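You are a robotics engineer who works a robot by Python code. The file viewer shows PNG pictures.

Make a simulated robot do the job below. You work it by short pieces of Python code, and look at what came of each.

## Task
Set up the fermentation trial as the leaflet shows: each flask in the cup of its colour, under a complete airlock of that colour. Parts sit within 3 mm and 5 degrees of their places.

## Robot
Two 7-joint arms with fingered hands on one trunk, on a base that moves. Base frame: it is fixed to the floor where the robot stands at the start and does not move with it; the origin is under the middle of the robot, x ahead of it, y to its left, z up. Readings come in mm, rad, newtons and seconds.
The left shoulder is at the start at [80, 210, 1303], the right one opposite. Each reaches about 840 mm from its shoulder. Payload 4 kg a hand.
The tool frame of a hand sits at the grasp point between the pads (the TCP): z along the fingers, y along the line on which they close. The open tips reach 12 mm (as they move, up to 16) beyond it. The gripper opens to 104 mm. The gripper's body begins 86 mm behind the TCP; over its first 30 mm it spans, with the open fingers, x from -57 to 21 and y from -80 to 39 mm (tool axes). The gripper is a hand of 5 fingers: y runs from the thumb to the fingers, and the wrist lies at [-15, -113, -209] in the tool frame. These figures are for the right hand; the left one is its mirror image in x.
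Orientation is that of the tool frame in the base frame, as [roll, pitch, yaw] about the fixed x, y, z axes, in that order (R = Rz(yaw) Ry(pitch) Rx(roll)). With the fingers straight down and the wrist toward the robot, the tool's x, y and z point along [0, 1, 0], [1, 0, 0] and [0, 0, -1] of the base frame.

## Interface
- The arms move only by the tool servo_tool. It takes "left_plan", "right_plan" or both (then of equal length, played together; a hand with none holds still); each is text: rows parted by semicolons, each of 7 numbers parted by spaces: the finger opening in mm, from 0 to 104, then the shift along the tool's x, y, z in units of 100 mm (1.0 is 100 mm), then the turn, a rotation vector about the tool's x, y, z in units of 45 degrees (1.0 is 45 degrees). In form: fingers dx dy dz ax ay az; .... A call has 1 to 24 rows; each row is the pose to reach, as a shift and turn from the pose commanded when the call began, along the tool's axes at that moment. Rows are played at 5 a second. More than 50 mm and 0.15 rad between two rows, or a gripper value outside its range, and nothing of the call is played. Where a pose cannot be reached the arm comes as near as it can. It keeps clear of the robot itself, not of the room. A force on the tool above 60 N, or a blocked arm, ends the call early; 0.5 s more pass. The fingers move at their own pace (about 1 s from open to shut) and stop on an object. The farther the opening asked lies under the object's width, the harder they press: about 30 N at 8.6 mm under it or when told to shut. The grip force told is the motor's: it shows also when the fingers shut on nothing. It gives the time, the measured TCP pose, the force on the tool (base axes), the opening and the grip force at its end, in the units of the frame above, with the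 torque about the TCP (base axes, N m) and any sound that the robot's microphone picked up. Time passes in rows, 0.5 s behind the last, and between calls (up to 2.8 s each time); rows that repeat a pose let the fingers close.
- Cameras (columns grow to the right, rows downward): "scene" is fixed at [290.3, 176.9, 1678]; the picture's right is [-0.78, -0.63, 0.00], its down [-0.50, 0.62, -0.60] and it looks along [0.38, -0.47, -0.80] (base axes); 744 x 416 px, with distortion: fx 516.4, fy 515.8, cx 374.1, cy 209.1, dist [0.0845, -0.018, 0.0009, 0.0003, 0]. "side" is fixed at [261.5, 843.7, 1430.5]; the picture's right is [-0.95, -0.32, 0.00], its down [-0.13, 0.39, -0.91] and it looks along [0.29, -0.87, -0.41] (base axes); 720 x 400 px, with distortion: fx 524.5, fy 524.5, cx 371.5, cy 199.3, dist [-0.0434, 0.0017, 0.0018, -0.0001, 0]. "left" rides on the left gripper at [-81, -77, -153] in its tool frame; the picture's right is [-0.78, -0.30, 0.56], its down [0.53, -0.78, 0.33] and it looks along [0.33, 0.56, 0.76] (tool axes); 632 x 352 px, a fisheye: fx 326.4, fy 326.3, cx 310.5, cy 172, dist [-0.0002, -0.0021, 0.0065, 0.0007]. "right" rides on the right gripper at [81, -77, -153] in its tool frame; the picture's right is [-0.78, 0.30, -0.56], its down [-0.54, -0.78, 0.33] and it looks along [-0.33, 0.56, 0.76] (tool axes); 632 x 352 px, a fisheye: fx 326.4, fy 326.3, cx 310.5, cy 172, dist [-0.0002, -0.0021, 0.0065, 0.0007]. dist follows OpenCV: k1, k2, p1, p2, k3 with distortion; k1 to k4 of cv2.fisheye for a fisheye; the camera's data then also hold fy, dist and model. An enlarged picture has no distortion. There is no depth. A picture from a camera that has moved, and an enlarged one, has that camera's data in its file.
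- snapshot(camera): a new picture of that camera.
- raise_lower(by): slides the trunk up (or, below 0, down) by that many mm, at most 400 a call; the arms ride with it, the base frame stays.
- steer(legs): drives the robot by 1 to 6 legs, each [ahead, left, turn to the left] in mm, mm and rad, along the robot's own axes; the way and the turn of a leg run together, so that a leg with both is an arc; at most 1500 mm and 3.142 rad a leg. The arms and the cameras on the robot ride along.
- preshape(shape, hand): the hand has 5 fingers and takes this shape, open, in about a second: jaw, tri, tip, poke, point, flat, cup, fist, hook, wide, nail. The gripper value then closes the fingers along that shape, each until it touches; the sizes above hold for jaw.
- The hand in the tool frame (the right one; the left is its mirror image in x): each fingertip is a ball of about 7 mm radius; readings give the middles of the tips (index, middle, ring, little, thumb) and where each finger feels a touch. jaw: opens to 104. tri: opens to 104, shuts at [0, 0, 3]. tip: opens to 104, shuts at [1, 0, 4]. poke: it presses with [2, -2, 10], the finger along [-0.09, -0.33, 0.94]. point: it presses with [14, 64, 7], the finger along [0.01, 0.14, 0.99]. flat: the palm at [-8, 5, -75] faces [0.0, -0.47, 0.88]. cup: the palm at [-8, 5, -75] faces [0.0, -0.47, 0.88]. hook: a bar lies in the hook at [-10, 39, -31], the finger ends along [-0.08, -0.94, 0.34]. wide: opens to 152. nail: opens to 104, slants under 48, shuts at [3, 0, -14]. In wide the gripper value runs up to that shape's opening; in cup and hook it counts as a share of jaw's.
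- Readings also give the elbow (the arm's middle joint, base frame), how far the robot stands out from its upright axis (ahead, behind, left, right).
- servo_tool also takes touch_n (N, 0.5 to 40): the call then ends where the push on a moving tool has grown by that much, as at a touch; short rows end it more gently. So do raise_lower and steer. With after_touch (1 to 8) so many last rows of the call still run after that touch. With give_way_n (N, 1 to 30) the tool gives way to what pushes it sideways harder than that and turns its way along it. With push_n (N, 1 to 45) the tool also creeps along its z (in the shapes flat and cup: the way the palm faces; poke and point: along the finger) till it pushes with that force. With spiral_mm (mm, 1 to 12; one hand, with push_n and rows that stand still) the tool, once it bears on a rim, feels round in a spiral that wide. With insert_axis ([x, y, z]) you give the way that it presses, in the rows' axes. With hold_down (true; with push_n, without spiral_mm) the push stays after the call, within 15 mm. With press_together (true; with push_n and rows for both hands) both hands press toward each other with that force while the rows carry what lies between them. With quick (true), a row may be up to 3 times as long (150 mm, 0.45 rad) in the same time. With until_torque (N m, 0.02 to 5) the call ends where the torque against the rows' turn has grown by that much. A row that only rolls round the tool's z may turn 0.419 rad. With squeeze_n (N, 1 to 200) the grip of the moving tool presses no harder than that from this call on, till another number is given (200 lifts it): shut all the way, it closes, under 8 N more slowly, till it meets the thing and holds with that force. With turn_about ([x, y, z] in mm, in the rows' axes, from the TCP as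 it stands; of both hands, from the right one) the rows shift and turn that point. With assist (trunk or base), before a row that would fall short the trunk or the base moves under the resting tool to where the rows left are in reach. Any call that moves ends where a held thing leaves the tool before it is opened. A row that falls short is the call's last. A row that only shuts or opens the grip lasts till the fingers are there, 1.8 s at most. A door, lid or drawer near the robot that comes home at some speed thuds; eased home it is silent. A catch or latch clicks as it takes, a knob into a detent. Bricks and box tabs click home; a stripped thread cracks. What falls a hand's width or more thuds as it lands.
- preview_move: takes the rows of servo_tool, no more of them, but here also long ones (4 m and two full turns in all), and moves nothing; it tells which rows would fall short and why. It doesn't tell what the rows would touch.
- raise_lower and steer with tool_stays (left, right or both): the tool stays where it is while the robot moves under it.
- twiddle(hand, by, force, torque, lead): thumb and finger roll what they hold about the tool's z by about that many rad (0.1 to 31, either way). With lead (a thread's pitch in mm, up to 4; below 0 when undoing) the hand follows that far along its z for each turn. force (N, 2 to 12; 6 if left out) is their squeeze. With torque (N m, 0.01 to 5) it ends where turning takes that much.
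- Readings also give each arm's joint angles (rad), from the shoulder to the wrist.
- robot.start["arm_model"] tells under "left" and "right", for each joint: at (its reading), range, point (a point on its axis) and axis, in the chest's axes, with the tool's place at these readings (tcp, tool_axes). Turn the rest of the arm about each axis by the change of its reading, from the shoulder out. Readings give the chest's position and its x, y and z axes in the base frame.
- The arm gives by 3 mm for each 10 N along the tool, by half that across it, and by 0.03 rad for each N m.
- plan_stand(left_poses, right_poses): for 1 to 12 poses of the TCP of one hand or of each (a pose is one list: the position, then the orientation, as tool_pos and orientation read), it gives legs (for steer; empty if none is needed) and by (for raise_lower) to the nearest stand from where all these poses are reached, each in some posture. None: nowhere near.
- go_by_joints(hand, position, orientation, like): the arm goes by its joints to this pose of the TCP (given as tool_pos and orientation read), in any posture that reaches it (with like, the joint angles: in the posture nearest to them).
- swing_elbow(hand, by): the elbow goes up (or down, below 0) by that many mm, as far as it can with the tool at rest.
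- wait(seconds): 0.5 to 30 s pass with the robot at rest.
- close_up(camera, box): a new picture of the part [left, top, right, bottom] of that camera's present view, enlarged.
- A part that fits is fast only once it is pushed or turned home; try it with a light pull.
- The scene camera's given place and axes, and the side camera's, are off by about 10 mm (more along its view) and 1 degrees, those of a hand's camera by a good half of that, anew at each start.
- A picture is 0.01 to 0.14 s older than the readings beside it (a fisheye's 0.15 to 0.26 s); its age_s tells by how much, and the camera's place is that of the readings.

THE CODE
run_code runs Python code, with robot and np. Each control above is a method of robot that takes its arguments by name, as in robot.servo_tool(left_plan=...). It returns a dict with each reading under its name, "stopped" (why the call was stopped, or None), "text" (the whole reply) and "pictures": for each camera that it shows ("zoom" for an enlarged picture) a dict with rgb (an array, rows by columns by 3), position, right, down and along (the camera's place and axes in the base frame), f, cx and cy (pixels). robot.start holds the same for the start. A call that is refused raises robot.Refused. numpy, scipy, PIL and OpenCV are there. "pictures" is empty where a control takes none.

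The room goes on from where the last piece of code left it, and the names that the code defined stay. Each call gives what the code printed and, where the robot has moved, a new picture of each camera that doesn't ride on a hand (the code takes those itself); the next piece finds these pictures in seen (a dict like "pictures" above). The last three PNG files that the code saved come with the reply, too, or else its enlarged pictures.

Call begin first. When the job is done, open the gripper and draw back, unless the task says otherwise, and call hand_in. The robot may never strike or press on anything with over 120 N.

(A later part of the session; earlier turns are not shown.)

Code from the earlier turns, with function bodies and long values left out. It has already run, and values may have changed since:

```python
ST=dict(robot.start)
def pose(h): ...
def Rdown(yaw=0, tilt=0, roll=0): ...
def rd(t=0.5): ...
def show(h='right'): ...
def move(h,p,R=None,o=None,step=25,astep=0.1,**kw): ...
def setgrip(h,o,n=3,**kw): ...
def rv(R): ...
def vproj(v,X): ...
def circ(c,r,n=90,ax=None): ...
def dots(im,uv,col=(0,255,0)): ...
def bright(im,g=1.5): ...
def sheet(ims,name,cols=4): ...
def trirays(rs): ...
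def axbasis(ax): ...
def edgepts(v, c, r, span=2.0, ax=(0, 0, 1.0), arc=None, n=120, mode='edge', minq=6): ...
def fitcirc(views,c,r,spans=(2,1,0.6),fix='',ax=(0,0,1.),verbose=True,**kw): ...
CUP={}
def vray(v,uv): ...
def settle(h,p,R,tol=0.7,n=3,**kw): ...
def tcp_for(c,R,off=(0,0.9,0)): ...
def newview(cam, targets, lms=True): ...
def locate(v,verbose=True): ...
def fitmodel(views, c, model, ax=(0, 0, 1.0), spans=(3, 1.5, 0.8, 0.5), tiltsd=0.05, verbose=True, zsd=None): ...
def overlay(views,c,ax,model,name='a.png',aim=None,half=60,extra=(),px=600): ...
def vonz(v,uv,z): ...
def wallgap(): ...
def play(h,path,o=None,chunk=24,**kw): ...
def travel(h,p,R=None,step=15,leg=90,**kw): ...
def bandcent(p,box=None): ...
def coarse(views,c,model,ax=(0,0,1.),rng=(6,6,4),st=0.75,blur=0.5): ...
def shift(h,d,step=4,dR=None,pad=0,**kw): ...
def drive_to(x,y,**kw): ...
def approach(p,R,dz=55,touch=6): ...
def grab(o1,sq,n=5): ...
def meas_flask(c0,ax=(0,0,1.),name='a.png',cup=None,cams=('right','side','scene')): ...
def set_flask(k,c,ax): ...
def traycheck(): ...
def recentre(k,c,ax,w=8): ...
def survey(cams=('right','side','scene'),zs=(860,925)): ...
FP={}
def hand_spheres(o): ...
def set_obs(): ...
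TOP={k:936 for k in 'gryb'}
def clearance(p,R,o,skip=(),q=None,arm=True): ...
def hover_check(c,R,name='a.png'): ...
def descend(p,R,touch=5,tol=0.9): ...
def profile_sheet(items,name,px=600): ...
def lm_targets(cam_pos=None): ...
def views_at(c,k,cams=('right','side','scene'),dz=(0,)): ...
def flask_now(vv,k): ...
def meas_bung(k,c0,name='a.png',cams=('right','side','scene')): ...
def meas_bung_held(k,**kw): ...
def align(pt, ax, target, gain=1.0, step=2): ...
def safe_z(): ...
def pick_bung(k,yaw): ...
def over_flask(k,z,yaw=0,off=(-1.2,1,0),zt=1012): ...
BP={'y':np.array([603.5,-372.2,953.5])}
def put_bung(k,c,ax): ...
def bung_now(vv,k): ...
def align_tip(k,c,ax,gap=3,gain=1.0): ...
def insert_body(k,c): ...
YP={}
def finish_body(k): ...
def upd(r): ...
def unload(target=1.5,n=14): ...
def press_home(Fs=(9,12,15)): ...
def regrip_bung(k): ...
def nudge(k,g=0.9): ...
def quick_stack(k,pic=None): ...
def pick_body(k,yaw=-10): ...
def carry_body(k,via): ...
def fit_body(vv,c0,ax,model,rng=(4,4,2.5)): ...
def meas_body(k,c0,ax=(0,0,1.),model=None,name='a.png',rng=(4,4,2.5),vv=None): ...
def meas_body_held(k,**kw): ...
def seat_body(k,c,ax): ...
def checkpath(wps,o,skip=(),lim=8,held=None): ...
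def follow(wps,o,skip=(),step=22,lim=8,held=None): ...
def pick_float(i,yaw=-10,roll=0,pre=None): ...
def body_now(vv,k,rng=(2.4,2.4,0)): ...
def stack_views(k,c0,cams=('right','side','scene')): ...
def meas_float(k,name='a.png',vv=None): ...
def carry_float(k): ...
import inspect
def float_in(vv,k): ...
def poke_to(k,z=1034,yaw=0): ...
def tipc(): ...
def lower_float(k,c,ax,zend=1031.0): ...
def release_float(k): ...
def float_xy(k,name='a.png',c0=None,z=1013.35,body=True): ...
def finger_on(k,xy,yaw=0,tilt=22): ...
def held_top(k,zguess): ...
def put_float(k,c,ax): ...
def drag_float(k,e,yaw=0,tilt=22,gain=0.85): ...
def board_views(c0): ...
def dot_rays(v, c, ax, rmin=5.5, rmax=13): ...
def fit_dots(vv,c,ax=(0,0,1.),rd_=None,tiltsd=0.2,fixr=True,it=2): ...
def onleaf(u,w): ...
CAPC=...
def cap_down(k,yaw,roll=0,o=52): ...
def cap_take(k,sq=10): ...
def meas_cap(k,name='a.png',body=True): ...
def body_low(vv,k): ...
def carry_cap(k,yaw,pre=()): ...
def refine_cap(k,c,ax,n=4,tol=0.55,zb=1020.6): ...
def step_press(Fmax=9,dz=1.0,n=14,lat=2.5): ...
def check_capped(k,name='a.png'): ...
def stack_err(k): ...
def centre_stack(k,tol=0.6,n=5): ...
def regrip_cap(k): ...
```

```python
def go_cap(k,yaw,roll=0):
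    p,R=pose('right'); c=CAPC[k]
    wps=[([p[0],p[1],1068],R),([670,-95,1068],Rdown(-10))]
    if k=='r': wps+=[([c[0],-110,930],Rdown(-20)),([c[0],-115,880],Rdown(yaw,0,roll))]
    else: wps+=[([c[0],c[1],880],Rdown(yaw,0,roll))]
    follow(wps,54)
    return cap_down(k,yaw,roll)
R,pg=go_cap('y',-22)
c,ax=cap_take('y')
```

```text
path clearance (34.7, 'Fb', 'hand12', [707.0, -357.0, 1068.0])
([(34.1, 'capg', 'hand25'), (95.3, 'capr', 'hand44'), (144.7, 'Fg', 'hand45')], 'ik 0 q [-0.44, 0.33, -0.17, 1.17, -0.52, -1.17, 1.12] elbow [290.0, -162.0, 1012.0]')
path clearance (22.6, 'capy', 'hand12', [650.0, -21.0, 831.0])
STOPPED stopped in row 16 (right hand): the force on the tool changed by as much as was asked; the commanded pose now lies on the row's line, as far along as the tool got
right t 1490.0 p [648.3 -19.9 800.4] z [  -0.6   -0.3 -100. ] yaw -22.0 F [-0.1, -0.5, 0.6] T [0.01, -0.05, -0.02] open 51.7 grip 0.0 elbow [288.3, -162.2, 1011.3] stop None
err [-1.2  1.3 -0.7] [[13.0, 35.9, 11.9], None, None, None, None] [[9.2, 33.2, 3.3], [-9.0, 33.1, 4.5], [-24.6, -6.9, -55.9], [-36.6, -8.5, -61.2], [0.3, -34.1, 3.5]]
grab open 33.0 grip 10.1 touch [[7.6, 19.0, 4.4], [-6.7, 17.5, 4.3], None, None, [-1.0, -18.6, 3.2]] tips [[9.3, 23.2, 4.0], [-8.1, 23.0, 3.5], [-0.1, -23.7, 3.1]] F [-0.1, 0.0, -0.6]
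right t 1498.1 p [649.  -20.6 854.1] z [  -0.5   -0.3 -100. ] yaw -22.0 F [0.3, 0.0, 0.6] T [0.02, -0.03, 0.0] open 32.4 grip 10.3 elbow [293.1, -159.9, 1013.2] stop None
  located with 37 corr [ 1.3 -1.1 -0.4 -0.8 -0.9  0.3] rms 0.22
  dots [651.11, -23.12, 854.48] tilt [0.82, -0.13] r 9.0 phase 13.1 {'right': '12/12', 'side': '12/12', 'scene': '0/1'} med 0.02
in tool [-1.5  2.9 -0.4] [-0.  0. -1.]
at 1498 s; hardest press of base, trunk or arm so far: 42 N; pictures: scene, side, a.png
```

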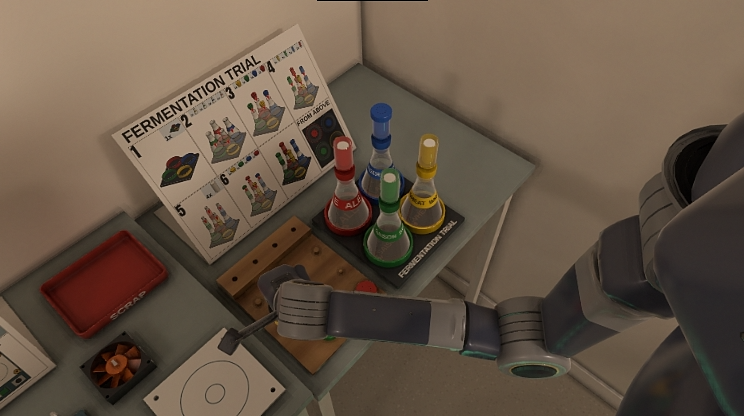

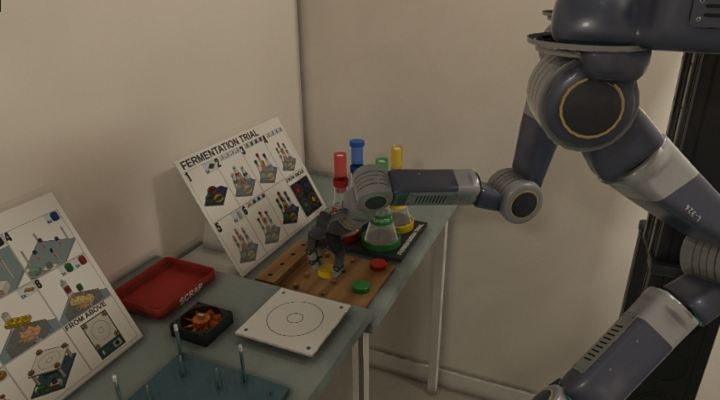

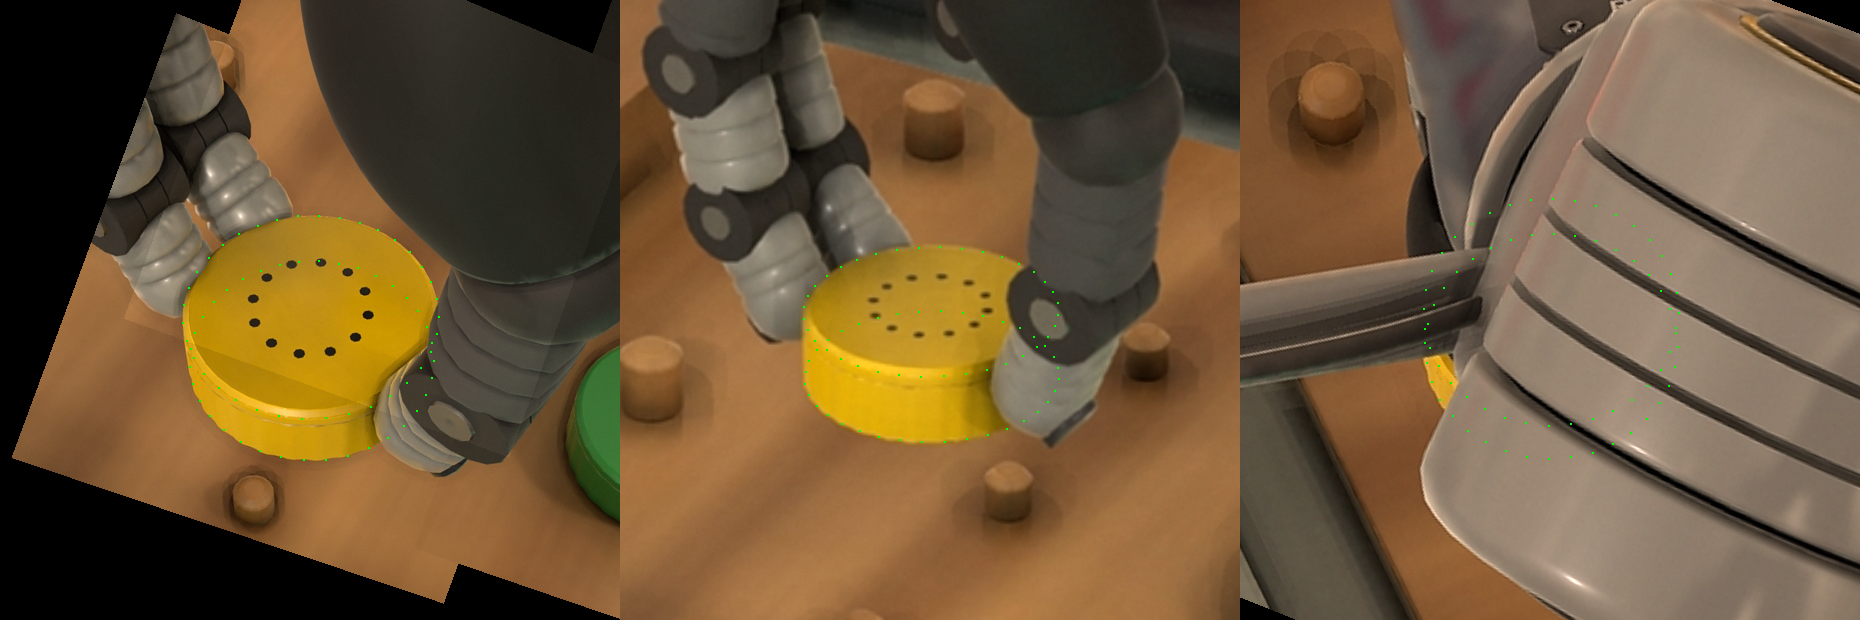

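```python
c,ax,vv=carry_cap('y',-9.3)
b=YP['y'][0]
align(c-ax*12.6,ax,np.r_[b[:2],1021.0],step=0.8,gain=0.7); rd()
c,ax,vv=meas_cap('y')
c,ax=refine_cap('y',c,ax)
```

```text
path clearance (29.1, 'Fy', 'held', [607.0, -350.0, 1062.0])
right t 1512.3 p [ 603.1 -374.4 1037.7] z [   0.     0.3 -100. ] yaw -9.0 F [-0.3, 0.2, -0.4] T [0.01, 0.01, -0.01] open 33.0 grip 10.3 elbow [335.7, -233.1, 1025.5] stop None
[0.365, 0.487, 0.269, 1.855, 0.166, -1.742, -0.41]
  located with 27 corr [ 0.2 -0.4 -0.3 -0.6 -0.4 -0.8] rms 0.34
  dots [602.85, -375.77, 1038.87] tilt [-0.42, 0.58] r 9.0 phase -3.3 {'right': '12/12', 'side': '12/12', 'scene': '12/12'} med 0.15
  model [602.89, -373.52, 1019.05] tilt deg [0.01, 0.0] inliers {0: '56/56', 1: '47/51', 2: '19/24', 3: '43/48', 10: '10/19', 11: '29/31', 12: '10/12', 13: '51/51', 20: '56/56', 21: '40/51', 22: '16/21', 23: '44/44'}
  body y err to cup [-0.1 -1. ]
cap bottom err [ 0.  -2.4] top above rim 19.77
  located with 26 corr [ 0.2 -0.6 -0.2 -0.6 -0.2 -0.6] rms 0.34
  dots [603.56, -371.26, 1034.05] tilt [-0.03, 0.17] r 9.0 phase -3.3 {'right': '12/12', 'side': '12/12', 'scene': '12/12'} med 0.09
  model [602.86, -373.5, 1019.04] tilt deg [-0.0, -0.0] inliers {0: '57/57', 1: '49/51', 2: '18/22', 3: '41/47', 10: '16/20', 11: '31/31', 12: '10/12', 13: '50/50', 20: '56/56', 21: '49/51', 22: '15/21', 23: '40/41'}
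  body y err to cup [-0.2 -1. ]
cap bottom err [0.7 2.2] top above rim 14.95
  located with 27 corr [-0.2 -0.   0.2 -0.7  0.6 -0.2] rms 0.41
  dots [603.04, -374.81, 1033.32] tilt [0.17, -1.77] r 9.0 phase -3.7 {'right': '12/12', 'side': '12/12', 'scene': '12/12'} med 0.16
  model [602.77, -373.49, 1019.07] tilt deg [-0.0, -0.0] inliers {0: '55/55', 1: '49/52', 2: '24/24', 3: '40/48', 10: '20/23', 11: '32/33', 12: '9/12', 13: '47/50', 20: '56/56', 21: '49/52', 22: '17/21', 23: '39/40'}
  body y err to cup [-0.2 -1. ]
cap bottom err [ 0.2 -0.9] top above rim 14.22
  located with 27 corr [ 0.2 -1.2 -0.3 -0.9 -0.6  0.5] rms 0.39
  dots [602.34, -373.08, 1033.14] tilt [0.13, -1.83] r 9.0 phase -3.7 {'right': '12/12', 'side': '12/12', 'scene': '12/12'} med 0.13
  model [602.78, -373.38, 1019.1] tilt deg [-0.01, 0.01] inliers {0: '56/56', 1: '48/52', 2: '21/24', 3: '42/47', 10: '18/22', 11: '34/34', 12: '8/10', 13: '46/46', 20: '56/56', 21: '48/50', 22: '16/21', 23: '36/37'}
  body y err to cup [-0.2 -0.9]
cap bottom err [-0.5  0.7] top above rim 14.04
  located with 27 corr [ 0.3  0.   0.  -1.4  0.3 -1.1] rms 0.37
  dots [603.32, -373.47, 1033.54] tilt [0.14, -1.82] r 9.0 phase -3.7 {'right': '12/12', 'side': '12/12', 'scene': '12/12'} med 0.19
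  model [602.68, -373.41, 1019.11] tilt deg [-0.01, -0.0] inliers {0: '54/54', 1: '50/53', 2: '21/24', 3: '43/51', 10: '17/20', 11: '36/36', 12: '8/11', 13: '42/46', 20: '56/56', 21: '49/52', 22: '18/21', 23: '37/37'}
  body y err to cup [-0.3 -0.9]
cap bottom err [0.6 0.3] top above rim 14.44
  located with 27 corr [ 0.2 -1.   0.1 -0.7 -0.8  0.1] rms 0.42
  dots [601.98, -374.31, 1033.49] tilt [0.11, -1.88] r 9.0 phase -3.7 {'right': '12/12', 'side': '12/12', 'scene': '12/12'} med 0.15
  model [602.73, -373.32, 1019.14] tilt deg [-0.01, 0.0] inliers {0: '56/56', 1: '48/52', 2: '21/24', 3: '41/46', 10: '18/21', 11: '35/35', 12: '8/10', 13: '47/50', 20: '56/56', 21: '48/50', 22: '16/21', 23: '36/37'}
  body y err to cup [-0.3 -0.8]
cap bottom err [-0.8 -0.6] top above rim 14.39
at 1521 s; hardest press of base, trunk or arm so far: 42 N; pictures: scene, side, a.png, b.png
```

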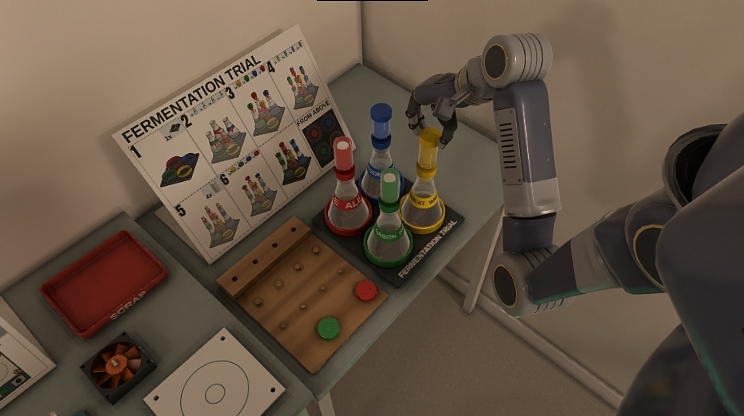

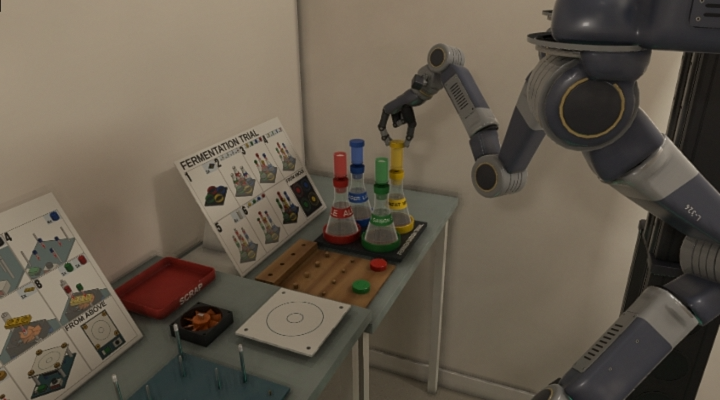

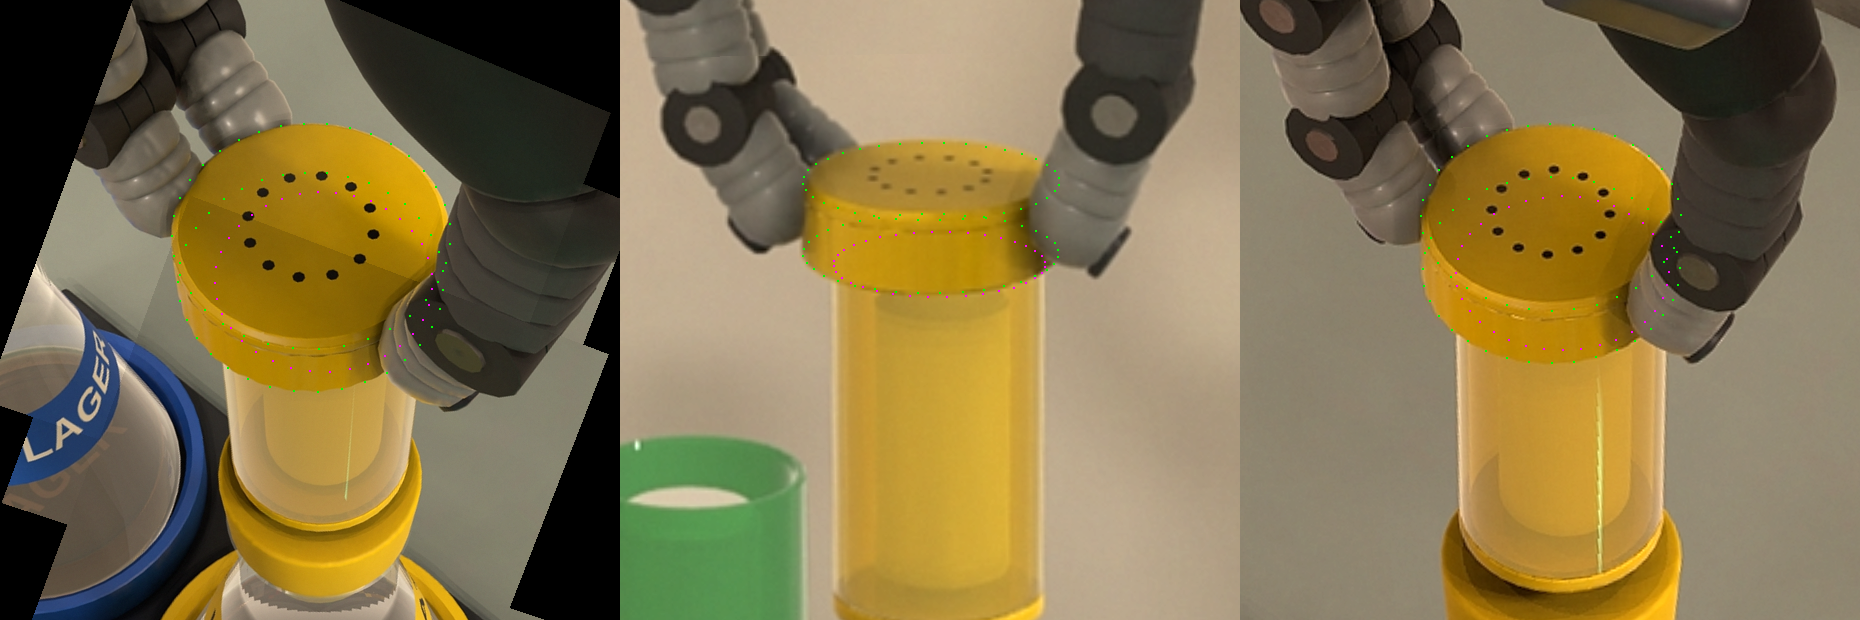

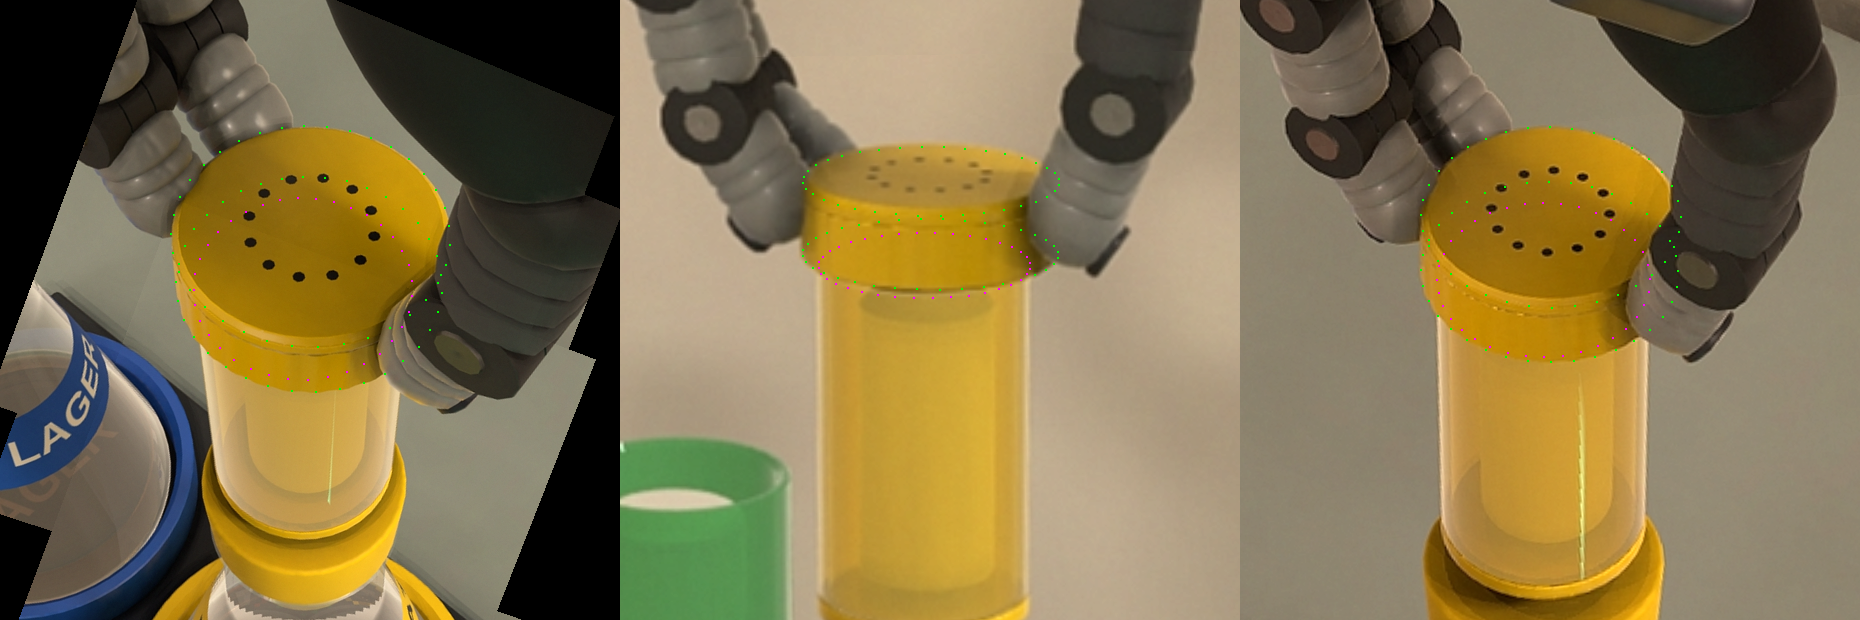

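```python
r=shift('right',[0.4,0.3,-3.0],step=0.4,touch_n=1.5); rd(); print(ST['right_mean force'])
c,ax,vv=meas_cap('y','b.png')
if c[2]-1019.1<12.2:
    e=(c-ax*6)[:2]-YP['y'][0][:2]
    r=shift('right',[-e[0]*0.4,-e[1]*0.4,-10],step=0.6,touch_n=2); rd(); print(ST['right_mean force'])
    c,ax,vv=meas_cap('y')
```

```text
[0.32, 0.32, -0.14]
  located with 27 corr [ 0.4 -0.6 -0.5 -1.3 -0.  -0.7] rms 0.36
  dots [601.77, -373.16, 1030.09] tilt [-0.02, 0.44] r 9.0 phase -4.3 {'right': '12/12', 'side': '12/12', 'scene': '12/12'} med 0.18
  model [602.7, -373.39, 1019.12] tilt deg [-0.01, -0.01] inliers {0: '56/56', 1: '48/51', 2: '24/24', 3: '42/49', 10: '19/22', 11: '38/39', 12: '8/11', 13: '45/48', 20: '56/56', 21: '49/51', 22: '17/22', 23: '35/36'}
  body y err to cup [-0.3 -0.9]
cap bottom err [-0.9  0.1] top above rim 10.99
STOPPED stopped in row 16 (right hand): the force on the tool changed by as much as was asked; the commanded pose now lies on the row's line, as far along as the tool got
[0.13, 0.13, 0.5]
  located with 17 corr [ 0.3  0.6 -0.4 -1.1 -0.6  0.1] rms 0.22
  dots [602.28, -373.37, 1022.59] tilt [0.0, 0.11] r 9.0 phase -3.2 {'right': '12/12', 'side': '12/12', 'scene': '12/12'} med 0.14
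  model [602.66, -373.33, 1019.17] tilt deg [-0.04, 0.0] inliers {0: '56/56', 1: '48/52', 2: '24/24', 3: '44/50', 10: '18/20', 11: '32/32', 12: '8/11', 13: '42/44', 20: '56/56', 21: '49/51', 22: '18/21', 23: '36/37'}
  body y err to cup [-0.4 -0.8]
cap bottom err [-0.4 -0.1] top above rim 3.49
at 1528 s; hardest press of base, trunk or arm so far: 42 N; pictures: scene, side, b.png, a.png
```

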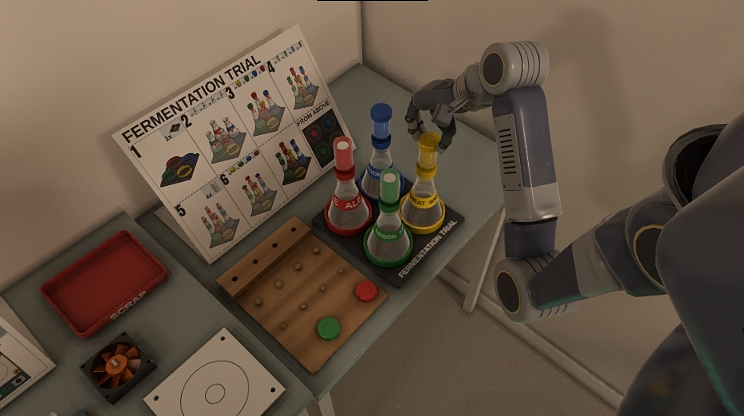

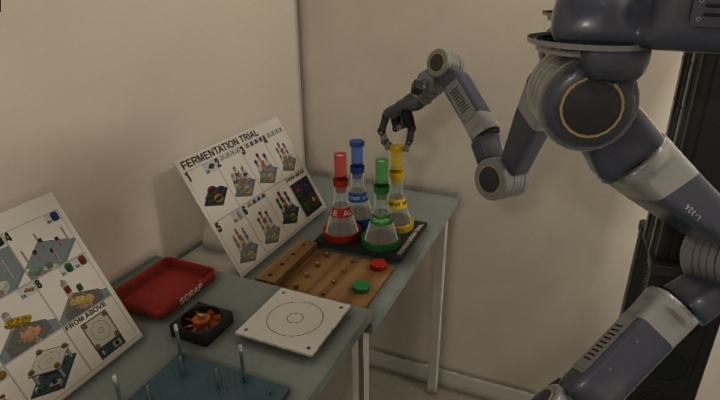

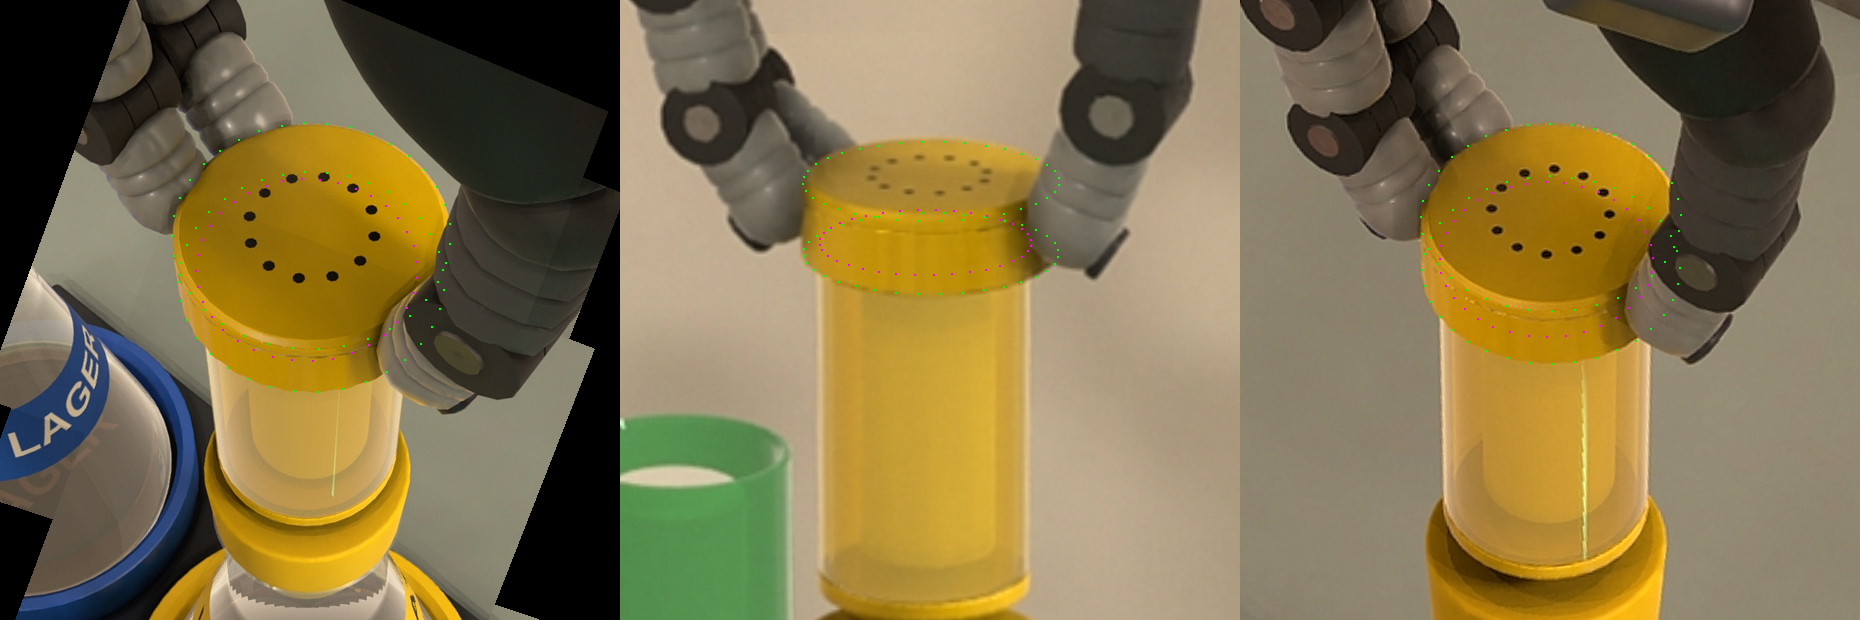

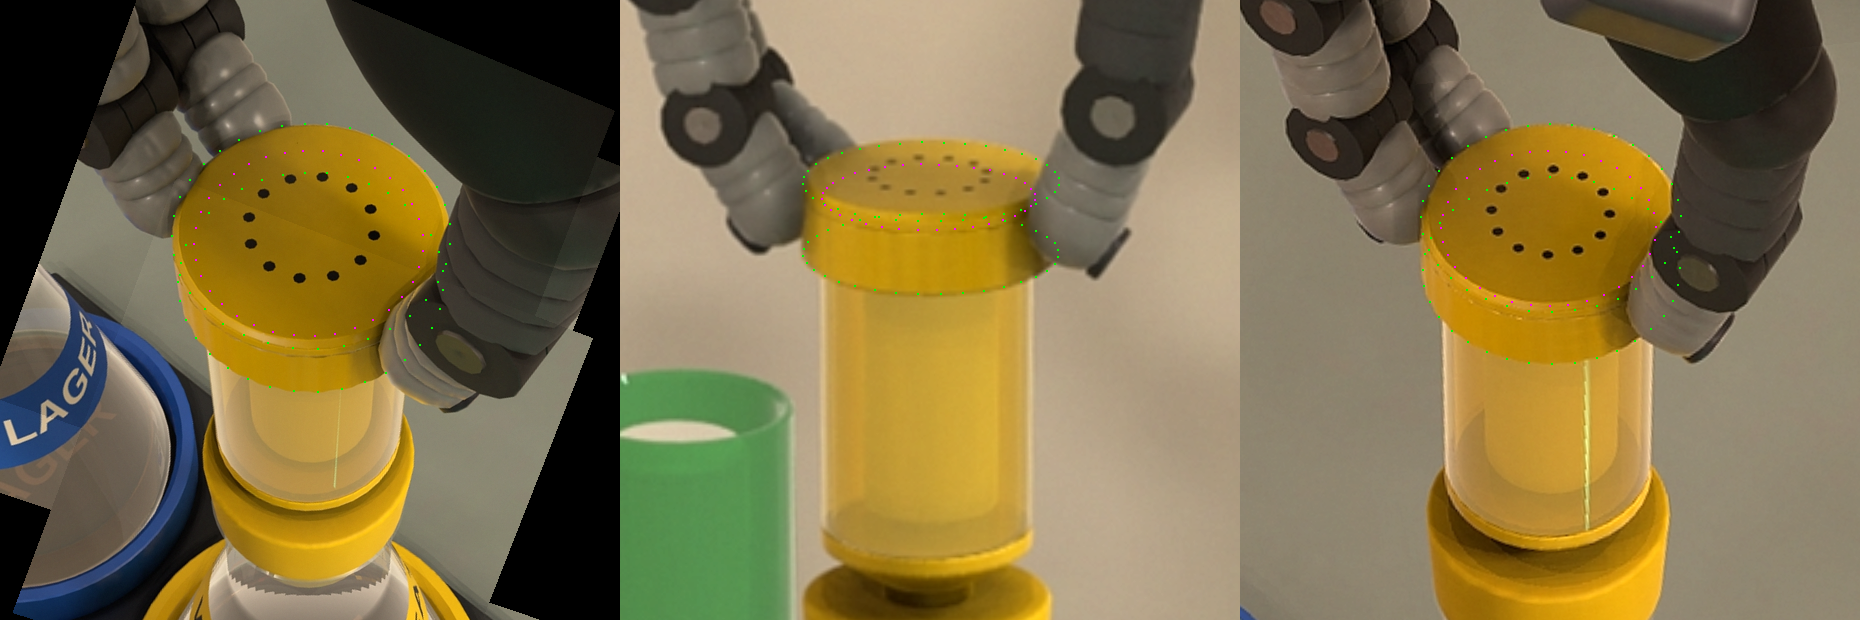

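```python
def snap_cap(k):
    setgrip('right',0,3,squeeze_n=15)
    ok=step_press(14,dz=1.2,n=16,lat=3); print('snapped',ok)
    print(unload(0.9)); 
    if not ok: return False
    setgrip('right',0,2,squeeze_n=8); rd(); print(ST['right_mean force'])
    stack_err(k)
    setgrip('right',54,5); shift('right',[0,0,30],step=5); rd(); TOP[k]=1023.5; set_obs()
    check_capped(k); stack_err(k); return True
ok=snap_cap('y')
```

```text
0 [ 601.7 -373.6 1021.4] [0.37, 0.12, 1.66] 31.6
   1 [ 602.1 -372.3 1020.6] [0.62, 0.47, 3.52] 31.6
   2 [ 603.6 -372.5 1019.6] [-0.46, 0.64, 4.91] 31.9
   3 [ 603.6 -372.8 1019.4] [-0.53, 0.81, 6.18] 31.9
   4 [ 603.5 -372.6 1019.1] [-0.18, 0.25, 8.15] 31.9
   5 [ 602.7 -372.6 1020.2] [0.53, -0.19, 9.16] 31.9
  HEARD snap at 1539.6
  ! heard: snap
   6 [ 602.5 -372.4 1019.9] [0.47, 0.28, 11.48] 32.2
snapped True
0.34
[0.15, 0.15, 0.33]
   y flask z 795.47 bung z 953.69 flask err [-0.9 -0.8] bung err [-0.6 -1.1]
  located with 30 corr [-0.6 -0.3  0.2  0.1 -0.3 -0.4] rms 0.32
  dots [602.46, -373.17, 1022.8] tilt [-0.07, -0.03] r 9.0 phase -2.9 {'right': '12/12', 'side': '12/12', 'scene': '12/12'} med 0.08
  model [602.48, -373.37, 1019.08] tilt deg [-0.0, 0.0] inliers {0: '56/56', 1: '48/52', 2: '22/24', 3: '42/47', 10: '17/20', 11: '31/31', 12: '9/13', 13: '48/48', 20: '56/56', 21: '49/52', 22: '18/20', 23: '44/44'}
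  body y err to cup [-0.5 -0.9]
  cap rel body [-0.   0.2  3.7] rel cup [-0.5 -0.7]
   y flask z 795.44 bung z 953.68 flask err [-0.8 -0.7] bung err [-0.5 -0.9]
at 1551 s; hardest press of base, trunk or arm so far: 42 N; pictures: scene, side, a.png, b.png
```

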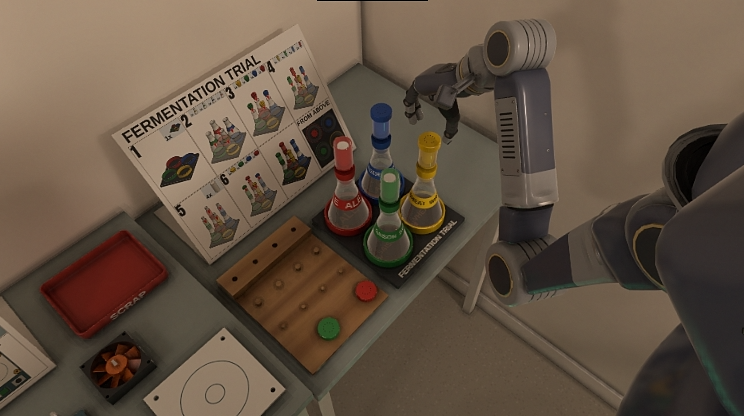

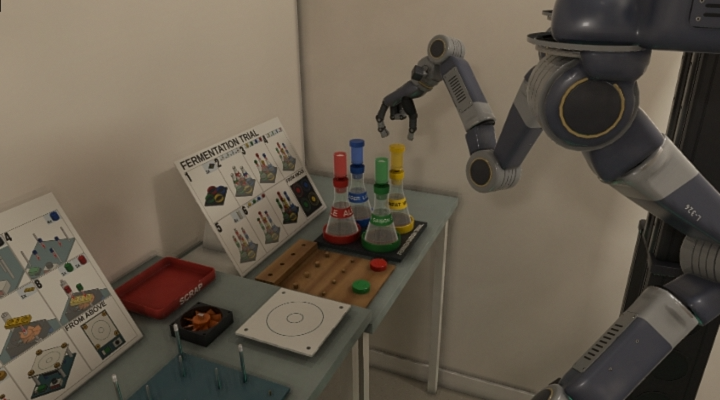

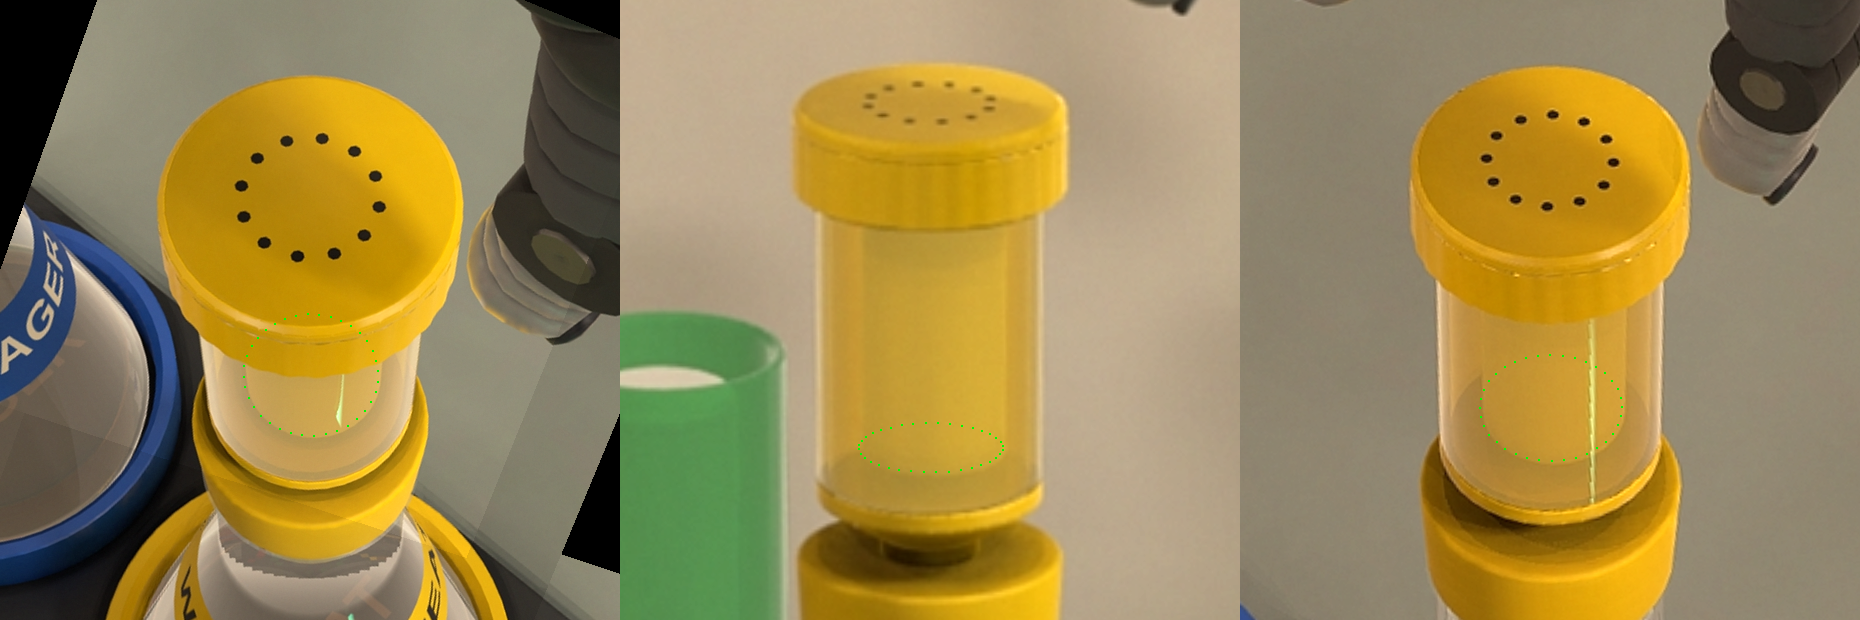

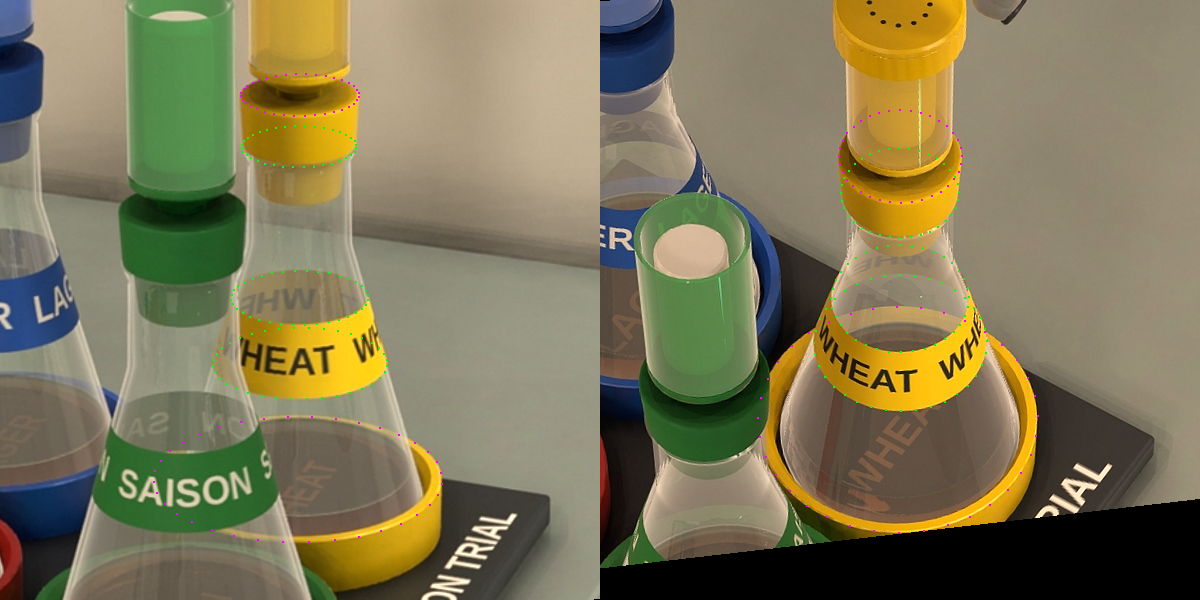

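```python
for yaw in(-10,-20,-30,-40,-50):
    R=Rdown(yaw); pg=np.r_[CAPC['r'][:2],797.6]-R@np.array([-0.3,0.7,3.5]); print(yaw,clearance(pg,R,52,skip=('capr','capg')),clearance(pg+[0,0,55],R,52,skip=('capr','capg'))[0][:1])
R,pg=go_cap('g',-10)
c,ax=cap_take('g')
```

```text
-10 ([(8.6, 'Fg', 'hand45'), (73.9, 'Fr', 'hand18'), (105.1, 'Fy', 'hand45')], 'ik 0 q [0.04, -0.09, -0.16, 1.61, -0.24, -0.91, 0.37] elbow [170.0, -193.0, 1006.0]') [(23.4, 'Fg', 'hand45')]
-20 ([(10.0, 'Fg', 'hand45'), (70.8, 'Fr', 'hand18'), (104.3, 'Fy', 'hand45')], 'ik 0 q [-0.01, -0.07, -0.19, 1.59, -0.4, -0.99, 0.67] elbow [176.0, -196.0, 1005.0]') [(24.8, 'Fg', 'hand45')]
-30 ([(14.0, 'Fg', 'hand45'), (69.8, 'Fr', 'hand18'), (105.4, 'Fy', 'hand45')], 'ik 0 q [-0.07, -0.04, -0.21, 1.56, -0.51, -1.09, 0.92] elbow [187.0, -198.0, 1003.0]') [(28.2, 'Fg', 'hand60')]
-40 ([(11.3, 'Fg', 'hand15'), (70.7, 'Fr', 'hand6'), (108.4, 'Fy', 'hand45')], 'ik 0 q [-0.12, 0.01, -0.21, 1.52, -0.58, -1.22, 1.14] elbow [202.0, -198.0, 1002.0]') [(27.0, 'Fg', 'hand17')]
-50 ([(7.0, 'Fg', 'hand15'), (69.7, 'Fr', 'hand6'), (107.4, 'Fy', 'hand19')], 'ik 0 q [-0.17, 0.07, -0.21, 1.46, -0.61, -1.35, 1.33] elbow [219.0, -196.0, 1002.0]') [(22.1, 'Fg', 'hand17')]
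path clearance (36.4, 'Fy', 'hand24', [603.0, -373.0, 1068.0])
OFF by [-4.  -1.  -1.6] 0.005
OFF by [ 4.3 -0.2  1.9] 0.003
OFF by [-3.3  2.4 -1.1] 0.004
([(48.7, 'capr', 'hand45'), (101.2, 'Fg', 'hand45'), (144.9, 'Fr', 'hand45')], 'ik 0 q [-0.33, 0.04, -0.16, 1.49, -0.43, -1.04, 0.78] elbow [209.0, -197.0, 1002.0]')
path clearance (22.7, 'capg', 'hand12', [590.0, -64.0, 831.0])
STOPPED stopped in row 16 (right hand): the force on the tool changed by as much as was asked; the commanded pose now lies on the row's line, as far along as the tool got
right t 1571.7 p [592.2 -64.8 799.6] z [   0.6    0.  -100. ] yaw -10.1 F [-0.1, 0.3, 0.9] T [-0.02, -0.04, -0.01] open 52.8 grip 0.0 elbow [207.8, -198.9, 1003.3] stop None
err [ 1.9 -1.1 -1.5] [[13.3, 34.9, 12.7], [-12.3, 31.8, 12.1], None, None, None] [[9.9, 32.5, 3.6], [-9.1, 33.3, 4.1], [-24.7, -6.4, -54.7], [-35.7, -7.7, -62.7], [-0.1, -34.0, 2.9]]
grab open 31.4 grip 10.0 touch [[8.2, 18.9, 4.3], [-5.9, 17.8, 4.4], None, None, [-1.0, -19.5, 3.2]] tips [[9.0, 22.5, 4.2], [-8.9, 21.6, 4.5], [0.2, -24.6, 3.5]] F [0.1, -0.9, 0.3]
right t 1579.8 p [591.9 -65.2 855.8] z [   0.4    0.  -100. ] yaw -10.0 F [-0.3, 0.1, 0.1] T [-0.01, 0.02, 0.01] open 32.3 grip 10.3 elbow [215.3, -197.2, 1001.3] stop None
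  located with 39 corr [ 0.  -0.5 -0.8 -0.1  0.5  0.3] rms 0.36
  dots [592.83, -63.96, 855.68] tilt [0.66, -0.3] r 9.0 phase -3.3 {'right': '12/12', 'side': '12/12', 'scene': '4/4'} med 0.07
in tool [1.4 0.7 0.1] [-0.  0. -1.]
at 1580 s; hardest press of base, trunk or arm so far: 42 N; pictures: scene, side, a.png
```

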